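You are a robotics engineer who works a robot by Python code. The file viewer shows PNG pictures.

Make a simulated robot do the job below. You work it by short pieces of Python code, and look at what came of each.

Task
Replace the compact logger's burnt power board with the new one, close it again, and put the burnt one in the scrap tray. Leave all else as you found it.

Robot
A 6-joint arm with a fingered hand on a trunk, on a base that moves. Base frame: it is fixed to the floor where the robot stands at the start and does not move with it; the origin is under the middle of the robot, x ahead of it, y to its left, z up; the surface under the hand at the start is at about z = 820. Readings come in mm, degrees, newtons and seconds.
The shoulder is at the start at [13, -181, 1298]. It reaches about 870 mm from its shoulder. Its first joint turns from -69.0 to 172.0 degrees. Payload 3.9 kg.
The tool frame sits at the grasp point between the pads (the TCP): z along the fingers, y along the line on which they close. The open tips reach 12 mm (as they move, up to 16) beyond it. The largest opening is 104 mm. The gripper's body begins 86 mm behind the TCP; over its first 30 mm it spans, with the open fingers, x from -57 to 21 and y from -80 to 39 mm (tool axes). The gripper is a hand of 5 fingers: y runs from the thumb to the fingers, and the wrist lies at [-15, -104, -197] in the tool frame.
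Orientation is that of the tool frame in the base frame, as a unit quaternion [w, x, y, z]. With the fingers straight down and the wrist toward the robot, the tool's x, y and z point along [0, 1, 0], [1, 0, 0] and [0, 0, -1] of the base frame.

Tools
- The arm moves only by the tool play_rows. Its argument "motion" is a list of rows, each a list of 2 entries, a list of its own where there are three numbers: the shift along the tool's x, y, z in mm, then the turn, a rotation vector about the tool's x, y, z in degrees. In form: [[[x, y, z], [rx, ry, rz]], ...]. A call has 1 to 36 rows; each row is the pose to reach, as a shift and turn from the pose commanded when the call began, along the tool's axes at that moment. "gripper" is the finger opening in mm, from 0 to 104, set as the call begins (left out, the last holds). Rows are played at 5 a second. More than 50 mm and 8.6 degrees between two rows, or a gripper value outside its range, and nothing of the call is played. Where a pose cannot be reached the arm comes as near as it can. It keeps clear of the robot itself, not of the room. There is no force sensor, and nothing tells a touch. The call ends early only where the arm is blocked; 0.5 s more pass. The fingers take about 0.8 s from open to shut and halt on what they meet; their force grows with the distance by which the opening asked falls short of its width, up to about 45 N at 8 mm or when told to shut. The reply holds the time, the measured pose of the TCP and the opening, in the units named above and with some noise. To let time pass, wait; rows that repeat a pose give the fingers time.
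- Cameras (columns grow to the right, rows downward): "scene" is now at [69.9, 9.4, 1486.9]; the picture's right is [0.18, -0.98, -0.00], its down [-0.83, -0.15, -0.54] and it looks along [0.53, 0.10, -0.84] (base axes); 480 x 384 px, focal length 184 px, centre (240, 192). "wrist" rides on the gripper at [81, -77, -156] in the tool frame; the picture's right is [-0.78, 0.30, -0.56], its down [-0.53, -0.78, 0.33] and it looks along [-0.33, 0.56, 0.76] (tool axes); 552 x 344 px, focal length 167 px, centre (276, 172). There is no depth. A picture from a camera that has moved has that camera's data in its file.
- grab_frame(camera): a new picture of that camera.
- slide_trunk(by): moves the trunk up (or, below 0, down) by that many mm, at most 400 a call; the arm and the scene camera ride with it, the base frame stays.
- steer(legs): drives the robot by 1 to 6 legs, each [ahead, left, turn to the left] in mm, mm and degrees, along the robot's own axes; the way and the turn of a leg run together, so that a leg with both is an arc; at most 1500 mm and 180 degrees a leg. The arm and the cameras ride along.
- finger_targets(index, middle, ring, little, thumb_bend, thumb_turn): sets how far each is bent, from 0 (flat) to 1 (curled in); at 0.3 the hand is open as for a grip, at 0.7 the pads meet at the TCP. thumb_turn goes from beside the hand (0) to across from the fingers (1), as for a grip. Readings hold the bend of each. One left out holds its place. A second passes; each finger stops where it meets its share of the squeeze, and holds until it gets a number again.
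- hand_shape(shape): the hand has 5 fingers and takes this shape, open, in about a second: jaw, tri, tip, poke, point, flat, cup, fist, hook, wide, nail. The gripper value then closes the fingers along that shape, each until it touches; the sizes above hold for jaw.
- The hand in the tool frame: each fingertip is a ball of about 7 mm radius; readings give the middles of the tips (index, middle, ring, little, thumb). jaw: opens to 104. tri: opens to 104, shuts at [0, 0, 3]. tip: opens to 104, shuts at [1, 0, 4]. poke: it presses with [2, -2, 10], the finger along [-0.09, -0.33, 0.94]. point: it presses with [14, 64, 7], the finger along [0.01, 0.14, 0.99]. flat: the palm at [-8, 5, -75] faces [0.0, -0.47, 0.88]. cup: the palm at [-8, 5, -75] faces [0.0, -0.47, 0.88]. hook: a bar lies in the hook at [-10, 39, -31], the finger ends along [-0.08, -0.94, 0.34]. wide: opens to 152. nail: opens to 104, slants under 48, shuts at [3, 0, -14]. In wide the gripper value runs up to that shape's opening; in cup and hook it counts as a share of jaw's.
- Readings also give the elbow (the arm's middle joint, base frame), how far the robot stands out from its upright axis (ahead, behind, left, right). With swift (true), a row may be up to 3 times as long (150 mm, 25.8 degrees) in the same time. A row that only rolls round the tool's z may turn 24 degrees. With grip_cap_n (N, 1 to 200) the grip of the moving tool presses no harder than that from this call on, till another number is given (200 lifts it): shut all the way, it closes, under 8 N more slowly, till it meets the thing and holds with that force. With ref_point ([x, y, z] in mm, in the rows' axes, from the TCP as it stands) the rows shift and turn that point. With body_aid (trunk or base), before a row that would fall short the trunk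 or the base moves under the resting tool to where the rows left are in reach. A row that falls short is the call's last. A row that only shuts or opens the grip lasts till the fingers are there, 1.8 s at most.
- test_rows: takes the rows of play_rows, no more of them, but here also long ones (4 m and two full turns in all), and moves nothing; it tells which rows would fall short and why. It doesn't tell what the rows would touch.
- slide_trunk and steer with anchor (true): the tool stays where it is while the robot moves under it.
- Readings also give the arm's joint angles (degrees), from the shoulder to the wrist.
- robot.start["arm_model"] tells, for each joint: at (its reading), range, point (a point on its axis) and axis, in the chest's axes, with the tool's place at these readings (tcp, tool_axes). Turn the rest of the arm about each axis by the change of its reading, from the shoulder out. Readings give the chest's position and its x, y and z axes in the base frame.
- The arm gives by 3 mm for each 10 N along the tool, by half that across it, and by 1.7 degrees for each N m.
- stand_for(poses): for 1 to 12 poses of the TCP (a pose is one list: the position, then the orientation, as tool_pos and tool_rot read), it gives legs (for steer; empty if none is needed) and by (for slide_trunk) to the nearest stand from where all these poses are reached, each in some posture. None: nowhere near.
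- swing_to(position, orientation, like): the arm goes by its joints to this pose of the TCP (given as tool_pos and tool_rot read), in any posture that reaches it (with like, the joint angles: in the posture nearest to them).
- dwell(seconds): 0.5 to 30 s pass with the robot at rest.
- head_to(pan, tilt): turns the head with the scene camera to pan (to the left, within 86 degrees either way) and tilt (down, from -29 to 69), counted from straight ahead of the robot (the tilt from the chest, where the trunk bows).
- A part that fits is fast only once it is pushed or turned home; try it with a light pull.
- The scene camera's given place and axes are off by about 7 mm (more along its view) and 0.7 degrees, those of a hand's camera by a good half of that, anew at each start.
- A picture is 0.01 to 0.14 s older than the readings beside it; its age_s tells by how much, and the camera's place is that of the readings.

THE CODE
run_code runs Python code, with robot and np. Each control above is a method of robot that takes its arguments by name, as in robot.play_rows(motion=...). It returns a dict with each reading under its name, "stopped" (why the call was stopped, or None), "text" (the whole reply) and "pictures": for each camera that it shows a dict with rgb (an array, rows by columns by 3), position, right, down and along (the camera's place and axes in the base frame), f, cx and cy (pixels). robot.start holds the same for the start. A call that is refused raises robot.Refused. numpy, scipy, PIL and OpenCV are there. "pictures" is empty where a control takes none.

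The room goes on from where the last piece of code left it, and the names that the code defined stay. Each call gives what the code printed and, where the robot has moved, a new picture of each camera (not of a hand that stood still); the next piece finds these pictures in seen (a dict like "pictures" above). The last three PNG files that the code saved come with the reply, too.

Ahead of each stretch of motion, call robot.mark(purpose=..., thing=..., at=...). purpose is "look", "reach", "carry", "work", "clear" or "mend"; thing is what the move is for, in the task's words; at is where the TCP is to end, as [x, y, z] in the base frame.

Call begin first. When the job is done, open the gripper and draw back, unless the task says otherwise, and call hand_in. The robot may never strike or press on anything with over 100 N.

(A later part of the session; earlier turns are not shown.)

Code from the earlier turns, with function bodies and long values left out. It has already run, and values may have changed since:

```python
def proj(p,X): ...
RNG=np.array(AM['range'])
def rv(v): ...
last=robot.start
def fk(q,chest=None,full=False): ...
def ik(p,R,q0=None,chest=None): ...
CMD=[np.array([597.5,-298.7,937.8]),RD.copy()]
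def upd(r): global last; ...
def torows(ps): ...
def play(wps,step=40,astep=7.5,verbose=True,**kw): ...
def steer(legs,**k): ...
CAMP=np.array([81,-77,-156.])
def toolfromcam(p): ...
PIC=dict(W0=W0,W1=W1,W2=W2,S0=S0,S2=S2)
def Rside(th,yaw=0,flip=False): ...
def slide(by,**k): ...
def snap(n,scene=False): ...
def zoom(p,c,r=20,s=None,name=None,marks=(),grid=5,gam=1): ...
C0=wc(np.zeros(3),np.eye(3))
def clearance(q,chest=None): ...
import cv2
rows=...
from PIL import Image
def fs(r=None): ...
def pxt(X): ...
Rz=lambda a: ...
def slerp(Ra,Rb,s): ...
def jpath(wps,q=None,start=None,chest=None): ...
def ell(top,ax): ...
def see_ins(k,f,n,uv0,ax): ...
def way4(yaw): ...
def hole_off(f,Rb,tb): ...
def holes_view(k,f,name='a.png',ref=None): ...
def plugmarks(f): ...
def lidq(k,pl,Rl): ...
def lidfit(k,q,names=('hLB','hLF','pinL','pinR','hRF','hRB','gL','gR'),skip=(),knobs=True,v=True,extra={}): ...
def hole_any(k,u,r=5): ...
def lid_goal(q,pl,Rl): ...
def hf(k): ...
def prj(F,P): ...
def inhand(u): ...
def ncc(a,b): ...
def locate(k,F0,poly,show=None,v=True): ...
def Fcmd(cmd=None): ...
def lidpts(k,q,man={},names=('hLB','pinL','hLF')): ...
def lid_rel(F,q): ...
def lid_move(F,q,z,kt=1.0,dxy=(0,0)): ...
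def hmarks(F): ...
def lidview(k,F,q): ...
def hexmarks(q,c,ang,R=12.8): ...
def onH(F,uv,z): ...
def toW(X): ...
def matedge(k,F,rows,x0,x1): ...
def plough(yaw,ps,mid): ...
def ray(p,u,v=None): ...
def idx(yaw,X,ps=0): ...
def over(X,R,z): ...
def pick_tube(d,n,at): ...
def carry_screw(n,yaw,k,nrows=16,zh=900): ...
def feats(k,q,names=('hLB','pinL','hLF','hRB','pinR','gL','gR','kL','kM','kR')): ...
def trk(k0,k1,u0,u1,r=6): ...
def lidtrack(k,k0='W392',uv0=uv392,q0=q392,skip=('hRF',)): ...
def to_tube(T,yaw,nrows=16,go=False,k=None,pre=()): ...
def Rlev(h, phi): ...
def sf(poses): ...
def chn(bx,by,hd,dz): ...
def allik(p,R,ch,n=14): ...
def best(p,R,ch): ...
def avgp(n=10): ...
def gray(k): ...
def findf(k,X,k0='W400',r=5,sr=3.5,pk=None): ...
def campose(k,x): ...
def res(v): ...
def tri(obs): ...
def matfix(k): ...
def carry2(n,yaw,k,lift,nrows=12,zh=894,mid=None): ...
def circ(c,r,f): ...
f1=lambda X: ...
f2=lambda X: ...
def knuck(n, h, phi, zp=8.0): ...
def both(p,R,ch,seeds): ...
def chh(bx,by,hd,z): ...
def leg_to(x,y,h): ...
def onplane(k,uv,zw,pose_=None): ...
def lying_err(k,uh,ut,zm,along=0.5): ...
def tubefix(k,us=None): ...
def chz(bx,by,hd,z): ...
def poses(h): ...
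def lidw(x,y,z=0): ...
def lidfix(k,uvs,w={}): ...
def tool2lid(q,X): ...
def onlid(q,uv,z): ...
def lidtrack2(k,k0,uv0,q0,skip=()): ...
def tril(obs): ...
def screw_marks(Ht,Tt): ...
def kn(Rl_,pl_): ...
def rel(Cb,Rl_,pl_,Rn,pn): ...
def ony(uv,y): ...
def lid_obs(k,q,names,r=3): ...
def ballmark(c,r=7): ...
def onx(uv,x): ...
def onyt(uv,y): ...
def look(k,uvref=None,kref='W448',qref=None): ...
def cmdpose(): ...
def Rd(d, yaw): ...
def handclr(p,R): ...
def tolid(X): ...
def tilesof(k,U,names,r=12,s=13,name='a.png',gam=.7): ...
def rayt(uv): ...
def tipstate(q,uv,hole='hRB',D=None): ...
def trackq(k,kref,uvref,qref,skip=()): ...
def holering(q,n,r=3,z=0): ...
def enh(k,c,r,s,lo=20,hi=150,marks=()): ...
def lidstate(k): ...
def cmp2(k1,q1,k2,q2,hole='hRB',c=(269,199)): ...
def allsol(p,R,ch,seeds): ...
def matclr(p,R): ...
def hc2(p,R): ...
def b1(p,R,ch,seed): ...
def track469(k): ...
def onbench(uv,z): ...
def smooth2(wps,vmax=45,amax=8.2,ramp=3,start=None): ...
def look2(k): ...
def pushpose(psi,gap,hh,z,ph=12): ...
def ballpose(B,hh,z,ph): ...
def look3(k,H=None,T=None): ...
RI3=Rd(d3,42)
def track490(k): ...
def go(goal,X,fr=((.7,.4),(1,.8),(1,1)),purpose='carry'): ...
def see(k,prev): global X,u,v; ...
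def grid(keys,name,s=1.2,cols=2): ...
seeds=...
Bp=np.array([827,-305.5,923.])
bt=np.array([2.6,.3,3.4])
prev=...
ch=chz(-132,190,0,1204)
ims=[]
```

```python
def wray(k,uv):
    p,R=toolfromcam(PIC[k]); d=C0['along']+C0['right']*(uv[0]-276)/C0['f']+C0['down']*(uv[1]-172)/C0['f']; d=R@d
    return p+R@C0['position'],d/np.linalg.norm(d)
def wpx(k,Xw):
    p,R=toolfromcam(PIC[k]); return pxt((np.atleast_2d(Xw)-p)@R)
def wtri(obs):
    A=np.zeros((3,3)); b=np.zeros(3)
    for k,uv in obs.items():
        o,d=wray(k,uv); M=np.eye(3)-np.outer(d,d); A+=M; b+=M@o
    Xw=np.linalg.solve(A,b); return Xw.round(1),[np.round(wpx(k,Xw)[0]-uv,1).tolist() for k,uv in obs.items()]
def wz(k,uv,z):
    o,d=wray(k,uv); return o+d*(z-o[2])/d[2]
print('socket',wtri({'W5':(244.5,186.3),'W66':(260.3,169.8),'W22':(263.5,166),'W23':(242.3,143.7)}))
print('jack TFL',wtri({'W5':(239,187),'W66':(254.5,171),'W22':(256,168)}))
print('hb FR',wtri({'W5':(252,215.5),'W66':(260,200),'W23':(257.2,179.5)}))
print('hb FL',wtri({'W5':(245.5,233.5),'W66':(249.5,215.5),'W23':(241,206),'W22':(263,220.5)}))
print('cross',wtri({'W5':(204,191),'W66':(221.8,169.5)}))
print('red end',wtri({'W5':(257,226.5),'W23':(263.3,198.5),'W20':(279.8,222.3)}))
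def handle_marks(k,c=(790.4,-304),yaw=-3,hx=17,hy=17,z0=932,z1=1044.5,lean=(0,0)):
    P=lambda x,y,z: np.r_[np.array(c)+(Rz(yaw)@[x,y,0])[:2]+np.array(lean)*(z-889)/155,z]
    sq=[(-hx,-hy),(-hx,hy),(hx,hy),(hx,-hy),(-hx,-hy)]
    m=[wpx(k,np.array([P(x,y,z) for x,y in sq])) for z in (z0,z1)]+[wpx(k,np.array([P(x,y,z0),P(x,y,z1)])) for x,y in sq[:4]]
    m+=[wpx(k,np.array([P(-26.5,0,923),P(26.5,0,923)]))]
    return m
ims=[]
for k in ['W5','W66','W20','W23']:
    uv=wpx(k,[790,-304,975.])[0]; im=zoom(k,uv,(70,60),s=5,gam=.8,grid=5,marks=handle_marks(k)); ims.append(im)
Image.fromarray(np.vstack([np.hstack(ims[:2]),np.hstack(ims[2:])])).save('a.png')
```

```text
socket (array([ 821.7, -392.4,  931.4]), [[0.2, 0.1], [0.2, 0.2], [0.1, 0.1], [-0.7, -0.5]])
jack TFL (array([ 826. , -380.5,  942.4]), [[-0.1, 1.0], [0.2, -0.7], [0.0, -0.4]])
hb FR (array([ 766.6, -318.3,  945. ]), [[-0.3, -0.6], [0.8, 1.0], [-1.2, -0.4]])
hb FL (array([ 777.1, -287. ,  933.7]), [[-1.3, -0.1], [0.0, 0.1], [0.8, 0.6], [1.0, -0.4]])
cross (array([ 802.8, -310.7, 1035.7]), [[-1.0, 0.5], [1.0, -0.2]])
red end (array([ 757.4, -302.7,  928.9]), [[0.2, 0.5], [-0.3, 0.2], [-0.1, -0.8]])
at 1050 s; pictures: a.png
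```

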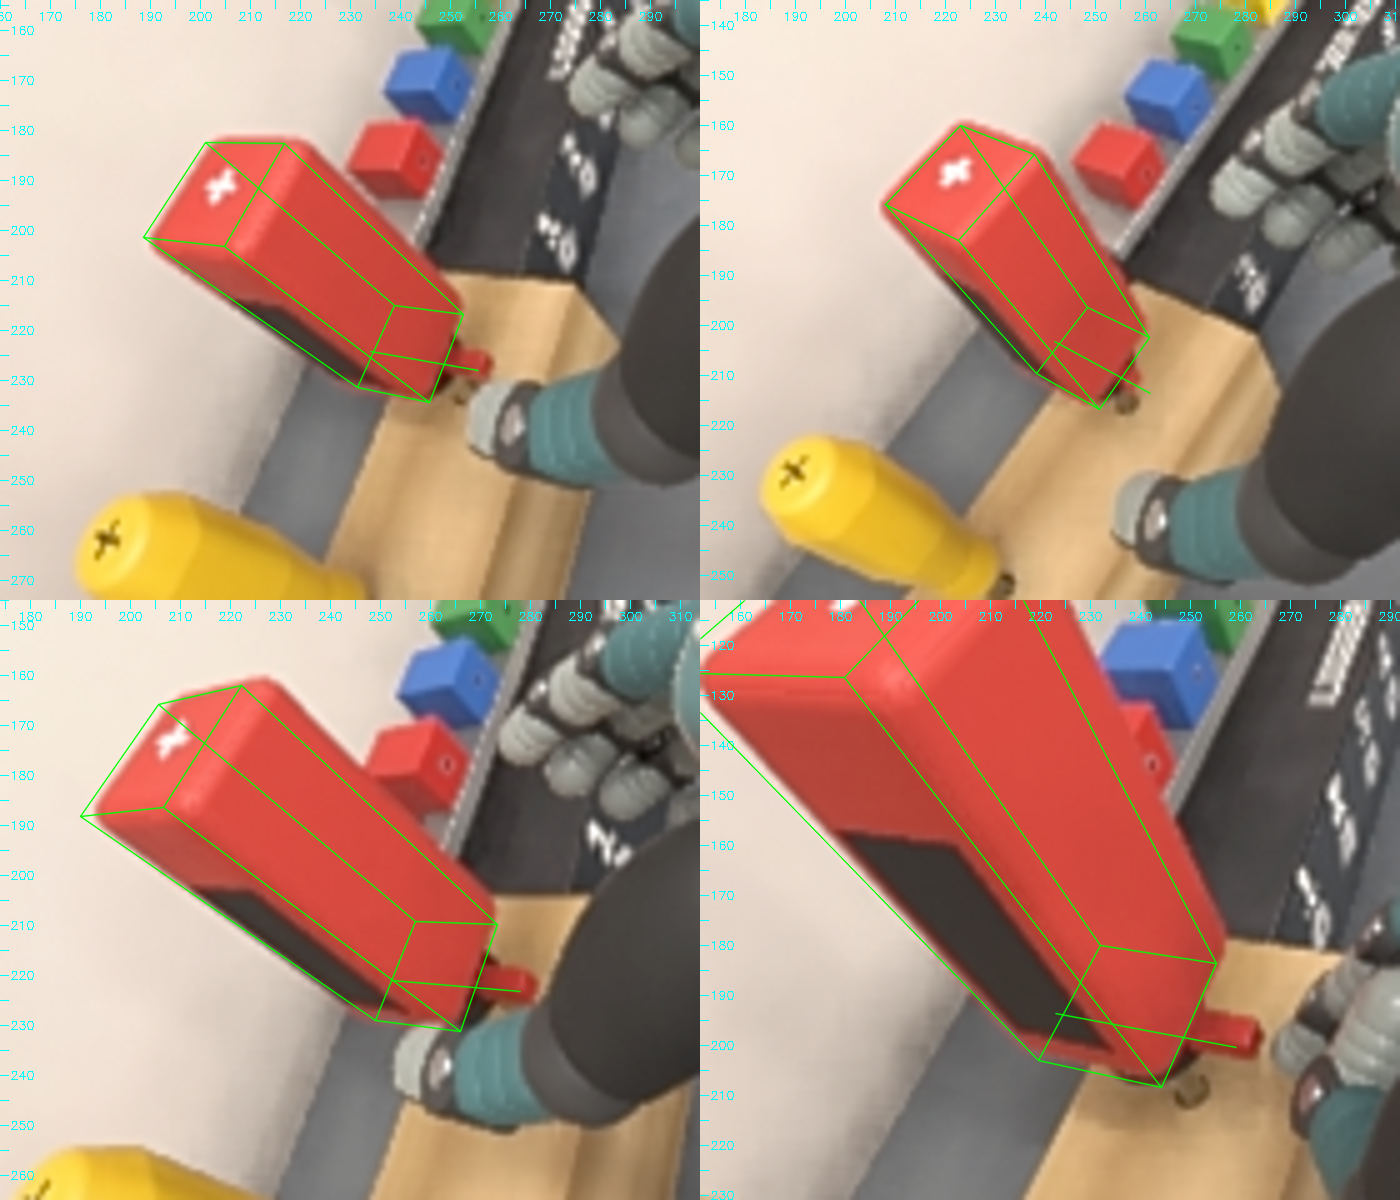

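```python
it=np.array([6,7,4.])
for yaw,th in ((50,50),(55,50),(60,50),(55,55)):
    R=Rside(th,yaw); P=np.array([832,-306,922.])-R@it
    print(yaw,th,P.round(0),sf([(P,R)])); print('    both',sf([(P,R),(np.array([789,-306.5,989.]),Rside(68,-3)),(np.array([789,-306.5,1080.]),Rside(68,-3))]))
    for b in ((10,-100),(15,-60),(15,-130)): print('   ',b,allsol(P,R,chz(*b,0,1204),seeds))
print(CMD, RI3)
grid(['S0','S3'],'a.png',1.45)
```

```text
50 50 [ 822. -307.  920.] legs: [[0.0, -450.0, 0.0], [0.0, 0.0, 15.0]] | by: -300.0
    both legs: [[0.0, -375.0, 0.0], [0.0, 0.0, 30.0]] | by: -300.0
    (10, -100) [(25, [62, 2, 36, 12, -36, 51], 53)]
    (15, -60) [(29, [62, 6, 36, 18, -37, 46], 53)]
    (15, -130) [(22, [59, -1, 41, 6, -37, 55], 53)]
55 50 [ 822. -308.  920.] legs: [[0.0, -450.0, 0.0], [0.0, 0.0, 30.0]] | by: -300.0
    both legs: [[0.0, -450.0, 0.0], [0.0, 0.0, 30.0]] | by: -200.0
    (10, -100) [(27, [65, 4, 31, 22, -36, 39], 54)]
    (15, -60) [(27, [66, 8, 29, 29, -37, 34], 54)]
    (15, -130) [(24, [61, 1, 38, 16, -38, 45], 54)]
60 50 [ 822. -308.  920.] legs: [[0.0, -450.0, 0.0], [0.0, 0.0, 30.0]] | by: -300.0
    both legs: [[0.0, -450.0, 0.0], [0.0, 0.0, 30.0]] | by: -300.0
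    (10, -100) []
    (15, -60) []
    (15, -130) [(26, [65, 3, 32, 26, -39, 34], 56)]
55 55 [ 822. -307.  919.] legs: [[0.0, -450.0, 0.0], [0.0, 0.0, 15.0]] | by: -300.0
    both legs: [[0.0, -450.0, 0.0], [0.0, 0.0, 30.0]] | by: -200.0
    (10, -100) [(28, [63, 5, 33, 29, -34, 37], 46)]
    (15, -60) [(29, [64, 9, 31, 36, -35, 31], 46)]
    (15, -130) [(25, [59, 2, 40, 23, -36, 43], 46)]
[array([450.47, -42.16, 899.87]), array([[-0.45,  0.77,  0.46],
       [ 0.44,  0.64, -0.63],
       [-0.78, -0.08, -0.62]])] [[-0.45  0.77  0.46]
 [ 0.44  0.64 -0.63]
 [-0.78 -0.08 -0.62]]
at 1050 s; pictures: scene, wrist, a.png
```

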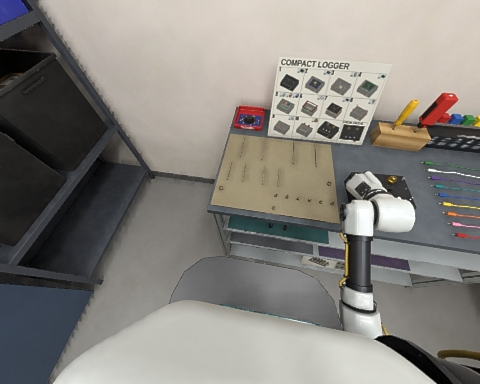

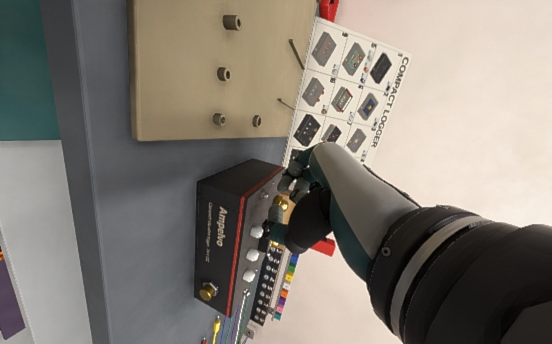

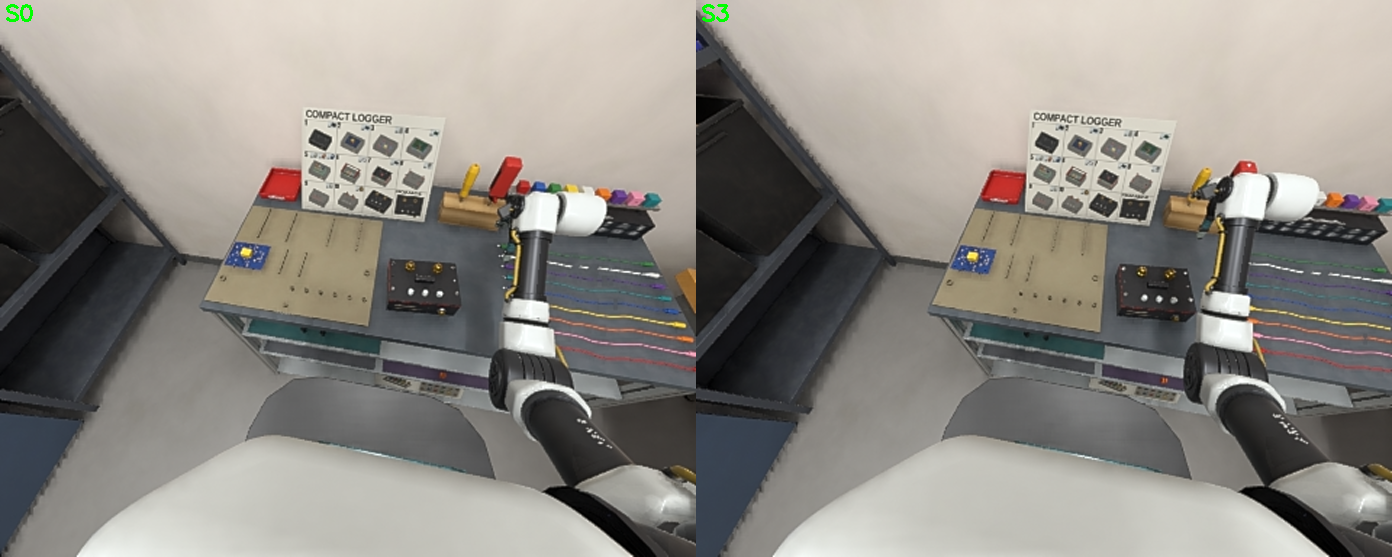

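```python
RP=Rside(50,55)
p0,R0=CMD[0].copy(),CMD[1].copy()
A=np.array([650,-10,1090.])
wp=[(p0+[0,0,25],R0),(p0+[25,0,90],slerp(R0,RP,.22)),(p0+[110,15,160],slerp(R0,RP,.62)),(A,RP)]
for o in jpath(wp): print(o)
rows=smooth2(wp); print(len(rows)); print(robot.test_rows(motion=torows(rows))['text'])
qA,e=ik(A,RP,np.array([40,10,0,80,20,-50,40.]))
def chz2(bx,by,hd,z):
    t=(1296-z)/92; R=rv([0,0.6+2.8*t,0]); Rb=Rz(hd); return (np.array([bx,by,0])+Rb@np.array([-26.5+17*t,-2,z]),Rb@R)
for s in np.linspace(0,1,6):
    ch=chz2(-26+36*s,294-404*s,5*s,1156)
    if s==0: qB,e=ik(A-[0,0,90],RP,qA,ch); print(qB.round(),e)
    p,R,pts=fk(qB,ch,True); print(p.round(),pts[3].round(),clearance(qB,ch))
print(allsol(np.array([822,-308,920.]),RP,chz2(10,-110,5,1156),seeds), allsol(np.array([789,-306.5,989.]),Rside(68,-3),chz2(10,-110,5,1156),seeds))
```

```text
(np.float64(0.0), [0, 12, 123, 0, -66, -54], (86, 'logger', 13))
(np.float64(0.0), [3, 14, 124, 2, -70, -48], (102, 'logger', 13))
(np.float64(0.0), [5, 15, 124, 4, -73, -42], (119, 'logger', 13))
(np.float64(0.0), [8, 17, 125, 7, -76, -36], (135, 'logger', 13))
(np.float64(0.0), [10, 19, 125, 10, -78, -30], (151, 'logger', 13))
(np.float64(0.0), [13, 21, 125, 12, -81, -24], (167, 'logger', 13))
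(np.float64(0.0), [16, 22, 123, 14, -82, -19], (174, 'bench', 1))
(np.float64(0.0), [18, 23, 121, 16, -83, -14], (170, 'bench', 1))
(np.float64(0.0), [21, 23, 120, 18, -84, -9], (168, 'bench', 1))
(np.float64(0.0), [23, 24, 118, 20, -84, -5], (167, 'bench', 1))
(np.float64(0.0), [25, 24, 116, 22, -84, 0], (166, 'bench', 1))
(np.float64(0.0), [27, 24, 114, 23, -84, 5], (164, 'bench', 0))
(np.float64(0.0), [29, 25, 112, 24, -84, 9], (162, 'bench', 0))
(np.float64(0.0), [31, 25, 110, 26, -84, 14], (161, 'bench', 0))
(np.float64(0.0), [33, 25, 108, 27, -84, 18], (160, 'bench', 0))
(np.float64(0.0), [35, 24, 106, 28, -83, 23], (159, 'bench', 0))
(np.float64(0.0), [36, 24, 103, 28, -82, 27], (159, 'bench', 0))
(np.float64(0.0), [37, 24, 101, 29, -80, 32], (159, 'bench', 0))
(np.float64(0.0), [39, 23, 99, 30, -79, 36], (159, 'bench', 0))
(np.float64(0.0), [40, 23, 96, 30, -77, 41], (159, 'bench', 0))
(np.float64(0.0), [41, 22, 94, 30, -76, 45], (159, 'bench', 0))
(np.float64(0.0), [42, 21, 92, 30, -74, 50], (159, 'logger', 1))
(np.float64(0.0), [43, 21, 89, 30, -73, 55], (157, 'logger', 1))
19
Traceback (most recent call last):
  File "code684", line 6, in <module>
    rows=smooth2(wp); print(len(rows)); print(robot.test_rows(motion=torows(rows))['text'])
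                                                                     ~~~~~~^^^^^^
  File "code6", line 19, in torows
    return [[[round(float(a),3) for a in R0.T@(p-p0)],[round(float(a),3) for a in logR(R0.T@R)]] for p,R in ps]
                                                                                                     ^^^
ValueError: too many values to unpack (expected 2)
at 1050 s; pictures: none, as the robot has not moved
```

```python
tr=lambda rows: robot.test_rows(motion=torows([r[:2] for r in rows]))['text']
print(tr(rows))
qA,e=ik(A,RP,np.array([40,10,0,80,20,-50,40.]))
def chz2(bx,by,hd,z):
    t=(1296-z)/92; R=rv([0,0.6+2.8*t,0]); Rb=Rz(hd); return (np.array([bx,by,0])+Rb@np.array([-26.5+17*t,-2,z]),Rb@R)
for s in np.linspace(0,1,6):
    ch=chz2(-26+36*s,294-404*s,5*s,1156)
    if s==0: qB,e=ik(A-[0,0,90],RP,qA,ch); print(qB.round(),e)
    p,R,pts=fk(qB,ch,True); print(p.round(),pts[3].round(),clearance(qB,ch))
print(allsol(np.array([822,-308,920.]),RP,chz2(10,-110,5,1156),seeds), allsol(np.array([789,-306.5,989.]),Rside(68,-3),chz2(10,-110,5,1156),seeds))
```

```text
every row is in reach
fingertips at the last pose, as now bent (base frame): [[657.0, -26.0, 1101.0], [622.0, -41.0, 1113.0], [610.0, -54.0, 1106.0], [602.0, -63.0, 1101.0], [629.0, -8.0, 1100.0]]
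[ 43.  24.   0.  95.  32. -74.  57.] 4.2873043989019435e-13
[ 650.  -10. 1000.] [223. -20. 935.] (74, 'bench', 0)
[ 662.  -79. 1000.] [235. -96. 935.] (66, 'bench', 0)
[ 675. -148. 1000.] [ 248. -172.  935.] (59, 'bench', 0)
[ 687. -217. 1000.] [ 260. -249.  935.] (52, 'bench', 0)
[ 698. -285. 1000.] [ 273. -325.  935.] (47, 'bench', 0)
[ 710. -354. 1000.] [ 285. -401.  935.] (43, 'bench', 0)
[(32, [57, 9, 56, 18, -51, 50], 54)] [(14, [52, -9, 57, -66, -60, 138], 9), (22, [50, -1, 79, 131, 68, -63], 34)]
at 1050 s; pictures: scene, wrist
```

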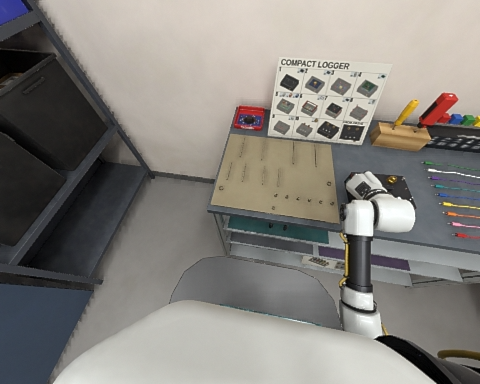

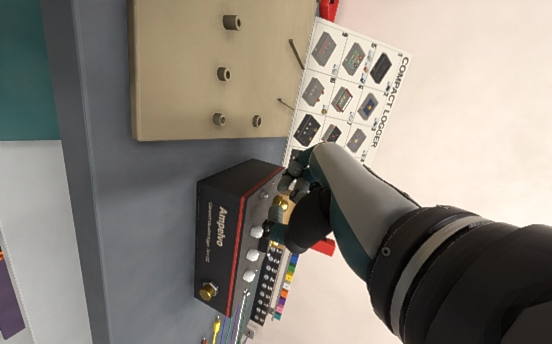

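```python
print(allsol(np.array([822,-308,920.]),RP,chz(8,-100,6,1204),seeds))
A=np.array([650,-10,1045.])
wp=[(p0+[0,0,25],R0),(p0+[25,0,80],slerp(R0,RP,.22)),(p0+[110,15,130],slerp(R0,RP,.62)),(A,RP)]
print(min(o[2] for o in jpath(wp)))
rows=smooth2(wp); t=tr(rows); print(t[:60])
if t.startswith('every'):
    robot.mark(purpose='reach', thing='direction slide of the red screwdriver', at=[822,-308,920])
    play(rows,astep=8.55)
    slide(-43)
    steer([leg_to(8,-100,6)])
    snap('499',True); fs()
```

```text
[(34, [57, 11, 45, 22, -41, 45], 54)]
(86, 'logger', 13)
every row is in reach
fingertips at the last pose, as now be
t 1054.2 stop None pos [ 648.8   -9.1 1043.3] err [-1.2  0.9 -1.7] rerr [-0.2 -0.   0.1] w 17.8 q [38.6, 20.1, 0.0, 89.5, 29.8, -67.8, 53.5]
None [649.9, -10.9, 1002.5] [-0.193, 0.804, 0.42, 0.374] [-37.1, 288.1, 1202.2] [[0.9981, -0.0035, -0.0622], [0.0037, 1.0, 0.0027], [0.0622, -0.0029, 0.9981]] [207.5, -8.5, 967.7] [39.2, 20.7, 0.0, 91.5, 30.2, -68.6, 54.4] [-306.0, 151.0]
None [13.8, -103.7, 6.8] [718.0, -318.3, 1001.0] [-0.216, 0.778, 0.466, 0.362] [713.0, 319.0, 292.0, 409.0] [0.9, -106.4, 1202.3]
t 1058.4 p [718.0, -318.3, 1001.0] w 17.8 bend [0.73, 0.93, 0.95, 0.96, 0.5, 1.0] I [  3.2  16.1 -14. ] M [ -7.8  -4.4 -47.2] T [  2.1 -17.2 -15.4]
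at 1058 s; pictures: scene, wrist
```

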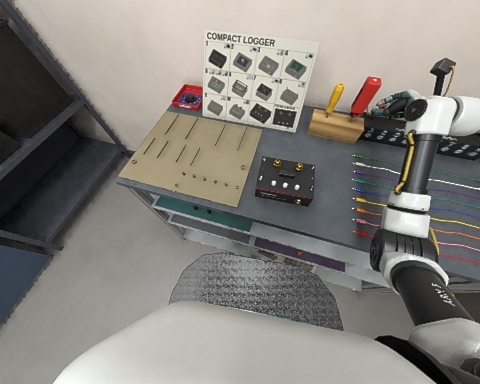

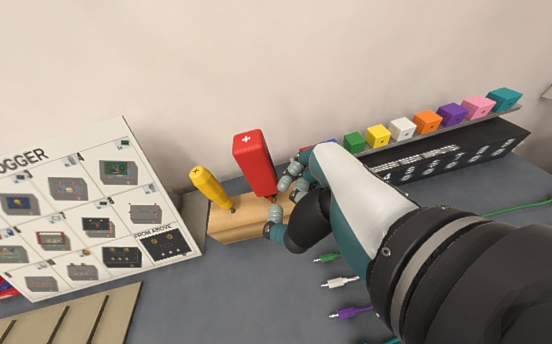

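```python
r=upd(robot.finger_targets(index=0.7,middle=1,ring=1,little=1,thumb_bend=0.05,thumb_turn=1)); fs(); print(r['fingertips'])
snap('500',True)
k='W500'; uv=wpx(k,[790,-304,965.])[0]
zoom(k,uv,(70,60),s=8,gam=.8,marks=handle_marks(k,c=(788.5,-304),hx=20,z0=934)+[wpx(k,[790.4,-304,888.8])[0],wpx(k,[793.8,-219.1,889])[0]],name='a.png')
```

```text
t 1059.7 p [716.8, -320.5, 999.8] w 57.4 bend [0.75, 1.0, 1.0, 1.0, 0.0, 1.0] I [ 5.3 -4.3 -5.1] M [ -9.   -7.1 -56.9] T [  1.7 -77.2  -6.6]
[[5.3, -4.3, -5.1], [-9.0, -7.1, -56.9], [-25.1, -10.3, -62.2], [-36.7, -9.3, -66.8], [1.7, -77.2, -6.6]]
a.png origin 193 117 scale 8
at 1060 s; pictures: scene, wrist, a.png
```

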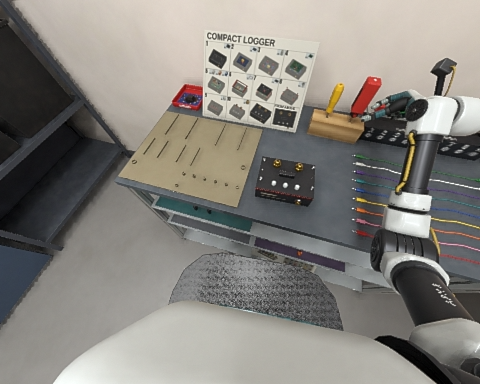

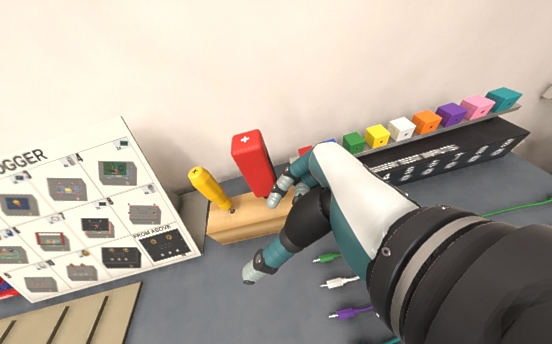

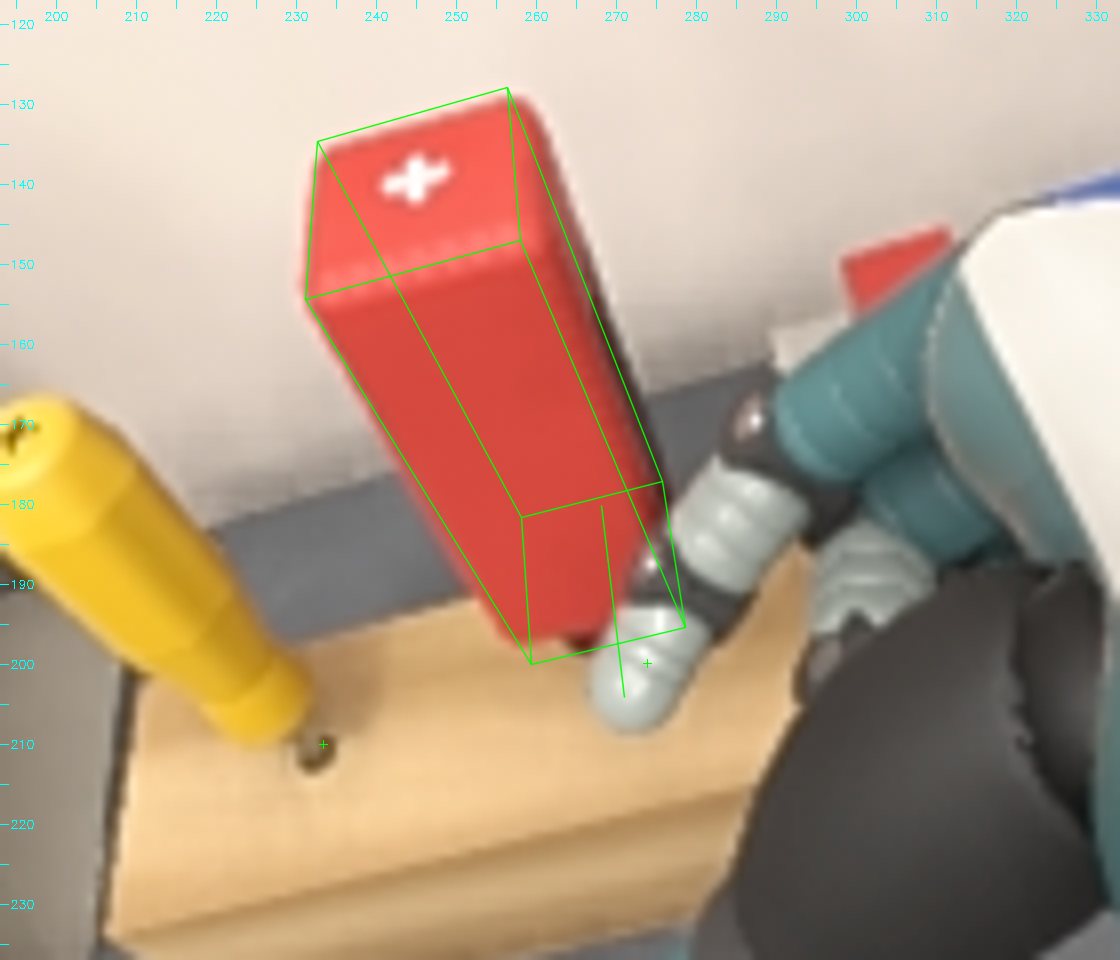

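```python
def onxt(uv,x):
    d=rayt(uv); o=C0['position']; return o+d*(x-o[0])/d[0]
for n,uv,x in (('Itip',(272,203),5.3),('Idip',(278.5,190),6.5),('Ipip',(291,172.5),8),('Mpip',(307,184),-10),('Mdip',(299,200),-9.5)): print(n,onxt(uv,x).round(1))
print(pxt(np.array(last['fingertips'])))
zoom('W500',(290,215),(60,75),s=6,gam=.7,name='a.png',marks=[m for m in pxt(np.array(last['fingertips']))])
```

```text
Itip [ 5.3 -6.3 -5.4]
Idip [  6.5   8.4 -12.5]
Ipip [  8.   25.4 -30.4]
Mpip [-10.   17.9 -39.5]
Mdip [ -9.5  -0.7 -33.2]
[[272.4  201.5 ]
 [314.17 200.56]
 [330.13 210.84]
 [342.69 214.83]
 [251.31 274.61]]
a.png origin 230 140 scale 6
at 1060 s; pictures: a.png
```

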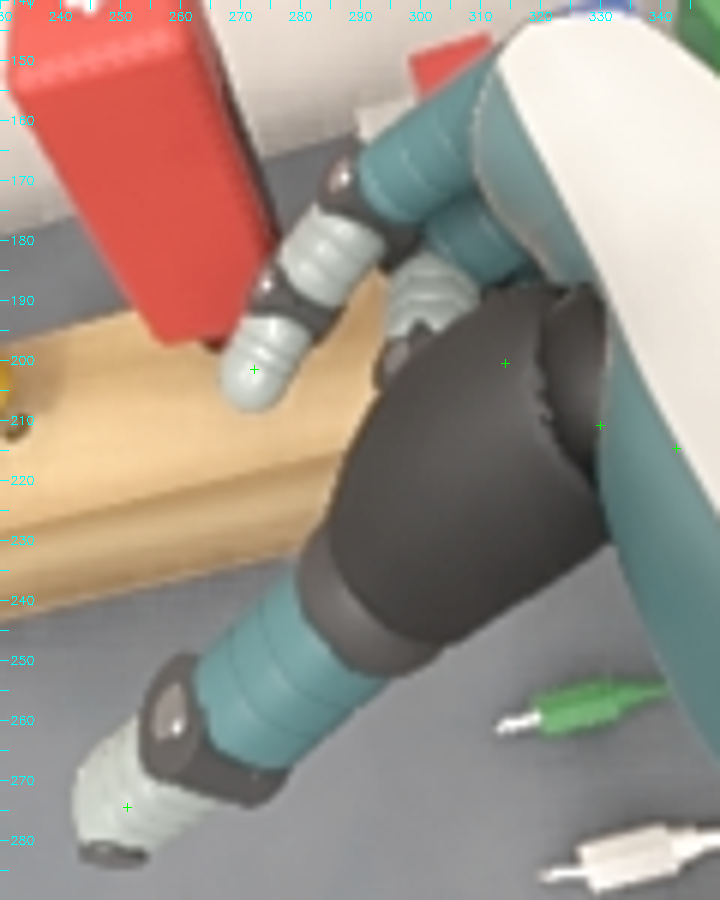

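```python
IT=np.array([5.3,-4.6,-5.2])
HK=[('Idip',(6.5,9,-13),8),('Imid',(7,17,-22),8),('Ipip',(8,25,-32),9),('Ipro',(9,24,-58),10),('Imcp',(10,19,-85),15),('Mdip',(-9.5,1,-36),8.5),('Mmid',(-10,10,-38),8.5),('Mpip',(-10,20,-42),9),('Mtip',(-9,-7,-57),8),('Rdip',(-26,-1,-41),8.5),('Rpip',(-27,18,-46),9),('Ldip',(-40,-1,-48),8),('Lpip',(-43,14,-52),9),('Lpro',(-44,8,-82),14),('Lmcp',(-45,-10,-100),16),('Ttip',(1.7,-77,-6.6),9),('Tip',(2,-68,-24),10),('Tpro',(2,-58,-40),11),('Tmcp',(2,-45,-58),17),('Then',(0,-42,-80),22),('palm',(-12,-10,-105),38),('cam',tuple(CAMP),30)]
def rackclr(p,R,tip=True):
    out={}
    for n,c,r in HK+([('Itip',IT,7)] if tip else []):
        W=p+R@np.array(c,float); Xd=Rz(3)@(W-[788.8,-304.5,0])
        box=lambda X,lo,hi: np.linalg.norm(np.maximum(0,np.maximum(np.array(lo)-X,X-np.array(hi))))
        D={'handle':box(Xd,(-16,-13,939),(16,13,1041))-4,'nose':np.hypot(max(0,np.hypot(*Xd[:2])-14),max(0,905-Xd[2],Xd[2]-940)),'slide':box(Xd,(-28,-3.5,920),(28,3.5,928)),'block':box(W,(752,-357,820),(830,-165,889)),'jack':box(W,(820,-700,820),(852,-379,944)),'panel':box(W,(808,-700,820),(860,-368,921)),'yellow':np.hypot(max(0,np.hypot(W[0]-795,W[1]+218)-17),max(0,W[2]-1016))}
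        for m,d in D.items():
            if n=='Itip' and m=='slide': continue
            if m not in out or d-r<out[m][0]: out[m]=(round(float(d-r),1),n)
    return sorted([(v_[0],v_[1],m) for m,v_ in out.items()])[:4]
for yaw,th in ((50,50),(55,50),(60,50),(55,60),(60,60),(65,55)):
    R=Rside(th,yaw); print(yaw,th,allsol(np.array([830,-306,923.])-R@IT,R,(np.array(last['chest position']),np.array(last['chest axes']).T),seeds))
    for P in ((826,-335,945),(830,-322,930),(830,-306.5,923.5),(815,-305.7,923.5)): print('    ',P,rackclr(np.array(P)-R@IT,R))
```

```text
50 50 [(32, [58, 9, 42, 13, -38, 54], 49)]
     (826, -335, 945) [(-8.2, 'Tip', 'handle'), (1.4, 'Rpip', 'jack'), (1.9, 'Ttip', 'nose'), (8.5, 'Ttip', 'slide')]
     (830, -322, 930) [(-13.1, 'Tpro', 'handle'), (-3.1, 'Tip', 'nose'), (-2.3, 'Rpip', 'jack'), (-1.9, 'Lpip', 'panel')]
     (830, -306.5, 923.5) [(-20.4, 'Tmcp', 'handle'), (-3.3, 'Tpro', 'nose'), (-2.2, 'Lpip', 'panel'), (5.4, 'Tpro', 'slide')]
     (815, -305.7, 923.5) [(-5.3, 'Tmcp', 'handle'), (2.6, 'Idip', 'slide'), (3.7, 'Rpip', 'panel'), (5.2, 'Itip', 'nose')]
55 50 [(34, [60, 11, 39, 23, -39, 43], 50)]
     (826, -335, 945) [(-6.2, 'Tip', 'handle'), (-3.1, 'Rpip', 'jack'), (2.8, 'Ttip', 'nose'), (6.5, 'Ttip', 'slide')]
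     (830, -322, 930) [(-12.5, 'Tpro', 'handle'), (-7.1, 'Rpip', 'jack'), (-6.6, 'Lpip', 'panel'), (-3.1, 'Tip', 'nose')]
     (830, -306.5, 923.5) [(-19.5, 'Tmcp', 'handle'), (-7.9, 'Lpip', 'panel'), (-4.4, 'Tpro', 'nose'), (4.4, 'Tpro', 'slide')]
     (815, -305.7, 923.5) [(-6.3, 'Tmcp', 'handle'), (-0.1, 'Rpip', 'panel'), (2.7, 'Idip', 'slide'), (5.2, 'Itip', 'nose')]
60 50 [(30, [64, 12, 32, 33, -39, 31], 51)]
     (826, -335, 945) [(-6.5, 'Rpip', 'jack'), (-4.6, 'Tip', 'handle'), (4.7, 'Ttip', 'nose'), (6.1, 'Ttip', 'slide')]
     (830, -322, 930) [(-10.5, 'Tpro', 'handle'), (-8.3, 'Rpip', 'jack'), (-6.9, 'Lpip', 'panel'), (-2.0, 'Tip', 'nose')]
     (830, -306.5, 923.5) [(-14.6, 'Tmcp', 'handle'), (-9.0, 'Lpip', 'panel'), (-4.6, 'Tpro', 'nose'), (0.0, 'Lpip', 'jack')]
     (815, -305.7, 923.5) [(-6.4, 'Tmcp', 'handle'), (-1.8, 'Rpip', 'panel'), (2.8, 'Idip', 'slide'), (5.2, 'Itip', 'nose')]
55 60 [(36, [57, 13, 41, 37, -33, 39], 35)]
     (826, -335, 945) [(-5.5, 'Tip', 'handle'), (-4.0, 'Rpip', 'jack'), (-2.2, 'Lpip', 'panel'), (2.6, 'Ttip', 'nose')]
     (830, -322, 930) [(-10.8, 'Tpro', 'handle'), (-9.0, 'Lpip', 'panel'), (-6.9, 'Rpip', 'jack'), (-2.6, 'Tip', 'nose')]
     (830, -306.5, 923.5) [(-15.0, 'Tmcp', 'handle'), (-9.0, 'Lpip', 'panel'), (-4.1, 'Tpro', 'nose'), (-1.0, 'Tpro', 'slide')]
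     (815, -305.7, 923.5) [(-3.0, 'Tmcp', 'handle'), (-0.8, 'Rpip', 'panel'), (1.8, 'Tpro', 'slide'), (5.2, 'Itip', 'nose')]
60 60 [(30, [63, 15, 32, 49, -35, 24], 37)]
     (826, -335, 945) [(-8.8, 'Rpip', 'jack'), (-3.8, 'Tip', 'handle'), (-3.4, 'Lpip', 'panel'), (4.4, 'Ttip', 'nose')]
     (830, -322, 930) [(-9.0, 'Lpip', 'panel'), (-7.9, 'Rpip', 'jack'), (-7.5, 'Tpro', 'handle'), (-1.5, 'Tip', 'slide')]
     (830, -306.5, 923.5) [(-10.3, 'Tmcp', 'handle'), (-9.0, 'Lpip', 'panel'), (-3.9, 'Tpro', 'nose'), (-0.9, 'Tpro', 'slide')]
     (815, -305.7, 923.5) [(-2.6, 'Rpip', 'panel'), (-2.3, 'Tmcp', 'handle'), (1.7, 'Tpro', 'slide'), (5.2, 'Itip', 'nose')]
65 55 []
     (826, -335, 945) [(-9.0, 'Rpip', 'jack'), (-0.9, 'Tip', 'handle'), (2.3, 'Lpip', 'panel'), (6.0, 'Ttip', 'slide')]
     (830, -322, 930) [(-9.0, 'Lpip', 'panel'), (-8.6, 'Rpip', 'jack'), (-6.7, 'Tip', 'handle'), (-3.7, 'Ttip', 'slide')]
     (830, -306.5, 923.5) [(-11.3, 'Tpro', 'handle'), (-9.0, 'Lpip', 'panel'), (-4.3, 'Tip', 'slide'), (-4.1, 'Lpip', 'jack')]
     (815, -305.7, 923.5) [(-4.9, 'Lpip', 'panel'), (-2.8, 'Tmcp', 'handle'), (2.4, 'Tip', 'slide'), (5.2, 'Itip', 'nose')]
at 1060 s; pictures: none, as the robot has not moved
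```

```python
chn=(np.array(last['chest position']),np.array(last['chest axes']).T)
HK0=list(HK)
def setidx(tip,dip,pip):
    global IT,HK
    IT=np.array(tip,float); HK=[h for h in HK0 if h[0] not in('Idip','Imid','Ipip')]+[('Idip',dip,8),('Imid',tuple((np.array(dip)+pip)/2),8),('Ipip',pip,9)]
def Rr(th,yaw,roll): 
    a=Rz(yaw)@np.array([1.,0,0]); return rv(a*roll)@Rside(th,yaw)
res=[]
for nm,idx in (('A',((6,10,2),(7,21,-13),(8,32,-36))),('B',((6,22,4),(7,30,-13),(8,36,-38))),('C',((6,34,5),(7,39,-13),(8,40,-40)))):
    setidx(*idx)
    for yaw in (45,50,55,60):
        for th in (40,50,60):
            for roll in (-20,-10,0,10):
                R=Rr(th,yaw,roll)
                c=min(rackclr(np.array(P)-R@IT,R,tip=False)[0] for P in ((826,-326,932),(827,-306.5,923.5),(815,-305.7,923.5)))
                res.append((c[0],nm,yaw,th,roll,c[1:]))
res.sort(reverse=True)
for r_ in res[:25]: print(r_)
```

```text
(2.9, 'B', 60, 60, 10, ('Idip', 'handle'))
(1.1, 'B', 60, 50, 10, ('Tmcp', 'handle'))
(1.1, 'A', 50, 60, 0, ('Tmcp', 'handle'))
(1.0, 'B', 55, 60, 10, ('Mdip', 'handle'))
(1.0, 'A', 55, 60, -10, ('Idip', 'handle'))
(0.9, 'B', 60, 60, 0, ('Idip', 'handle'))
(0.8, 'A', 45, 60, 0, ('Idip', 'handle'))
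(0.7, 'A', 60, 50, -10, ('Tmcp', 'handle'))
(0.6, 'A', 55, 50, -10, ('Idip', 'handle'))
(0.4, 'B', 60, 50, 0, ('Idip', 'handle'))
(0.3, 'A', 55, 60, 0, ('Tmcp', 'handle'))
(-0.2, 'A', 50, 60, -10, ('Idip', 'handle'))
(-0.3, 'B', 55, 60, 0, ('Idip', 'handle'))
(-0.6, 'A', 60, 40, -20, ('Imid', 'handle'))
(-0.6, 'A', 50, 50, -10, ('Idip', 'handle'))
(-0.8, 'C', 60, 60, 10, ('Mdip', 'handle'))
(-0.9, 'B', 55, 50, 10, ('Mdip', 'handle'))
(-1.2, 'B', 60, 60, -10, ('Idip', 'handle'))
(-1.3, 'A', 55, 40, -10, ('Mdip', 'handle'))
(-1.4, 'B', 50, 60, 0, ('Idip', 'handle'))
(-1.4, 'A', 60, 60, 0, ('Rpip', 'panel'))
(-1.4, 'A', 60, 40, -10, ('Tmcp', 'handle'))
(-1.4, 'A', 45, 60, -10, ('Idip', 'handle'))
(-1.7, 'B', 60, 40, 0, ('Mdip', 'handle'))
(-1.7, 'A', 60, 60, -10, ('Rpip', 'panel'))
at 1060 s; pictures: none, as the robot has not moved
```

```python
a_=zoom('W20',(300,200),(55,55),s=6,gam=.7); b_=zoom('S500',(385,112),(28,28),s=11,gam=.6)
b_=cv2.resize(b_,(660,660)); Image.fromarray(np.hstack([a_,b_])).save('a.png')
ims=[]
def boxmarks(k,lo,hi):
    P=lambda i,j,l:[(lo,hi)[i][0],(lo,hi)[j][1],(lo,hi)[l][2]]
    E=[]
    for i in (0,1):
        for j in (0,1): E+=[[P(i,j,0),P(i,j,1)],[P(i,0,j),P(i,1,j)],[P(0,i,j),P(1,i,j)]]
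    return [wpx(k,np.array(e,float)) for e in E]
for k in ['W1','W66','W5','W499']:
    uv=wpx(k,[815,-385,900.])[0]; im=zoom(k,uv,(55,45),s=6,gam=.6,grid=5,marks=boxmarks(k,(808,-480,820),(860,-368,921))); ims.append(im)
Image.fromarray(np.vstack([np.hstack(ims[:2]),np.hstack(ims[2:])])).save('b.png')
```

```text
at 1060 s; pictures: a.png, b.png
```

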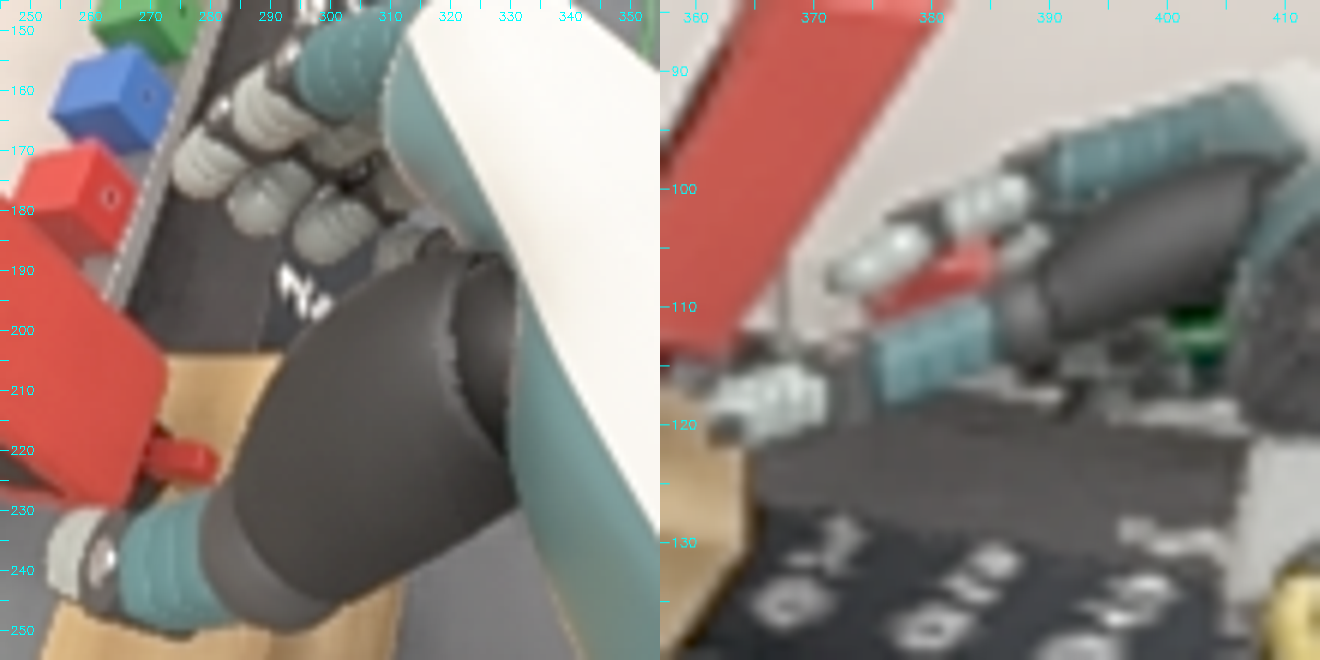

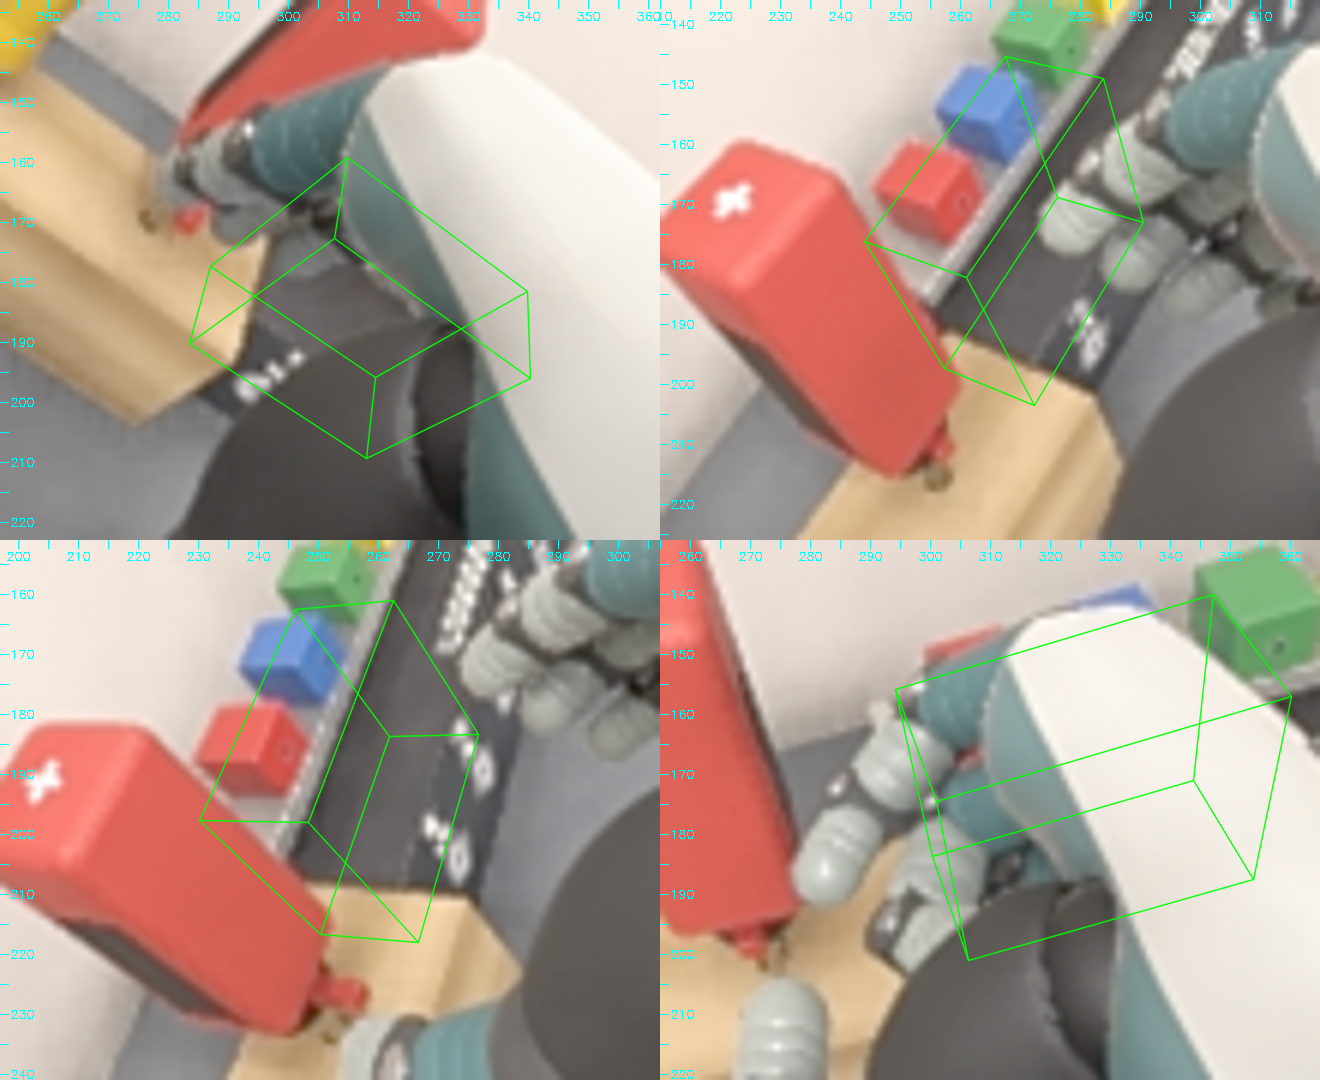

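```python
for n,uv,x in (('Itip',(280.3,172),6),('Idip',(285.3,165.3),7),('Ipip',(296,158),8)): print('W20',n,onxt(uv,x).round(1))
for n,uv,x in (('Itip',(285,186),3.2),('Idip',(290.5,174.5),5),('Ipip',(300,163),7)): print('W499',n,onxt(uv,x).round(1))
# thumb outline in the tool plane x=2
for uv in ((251,274),(265,262),(285,242),(305,215)): print('thumb',uv,onxt(uv,2).round(1),'mm/px',(np.linalg.norm(onxt(uv,2)-C0['position'])/C0['f']).round(2))
ims=[zoom(k,(295,205),(55,70),s=4,gam=.7) for k in ('W22','W27','W8')]
Image.fromarray(np.hstack(ims)).save('a.png')
```

```text
W20 Itip [ 6.  40.4  0.3]
W20 Idip [ 7.  46.8 -9. ]
W20 Ipip [  8.   46.9 -31.3]
W499 Itip [  3.2  14.1 -18.2]
W499 Idip [  5.   26.6 -25.4]
W499 Ipip [  7.   34.8 -41.2]
thumb (251, 274) [  2.  -76.8  -6.2] mm/px 1.06
thumb (265, 262) [  2.  -65.6 -23.6] mm/px 0.97
thumb (285, 242) [  2.  -48.9 -44.7] mm/px 0.88
thumb (305, 215) [  2.  -27.6 -62.1] mm/px 0.84
at 1060 s; pictures: a.png
```

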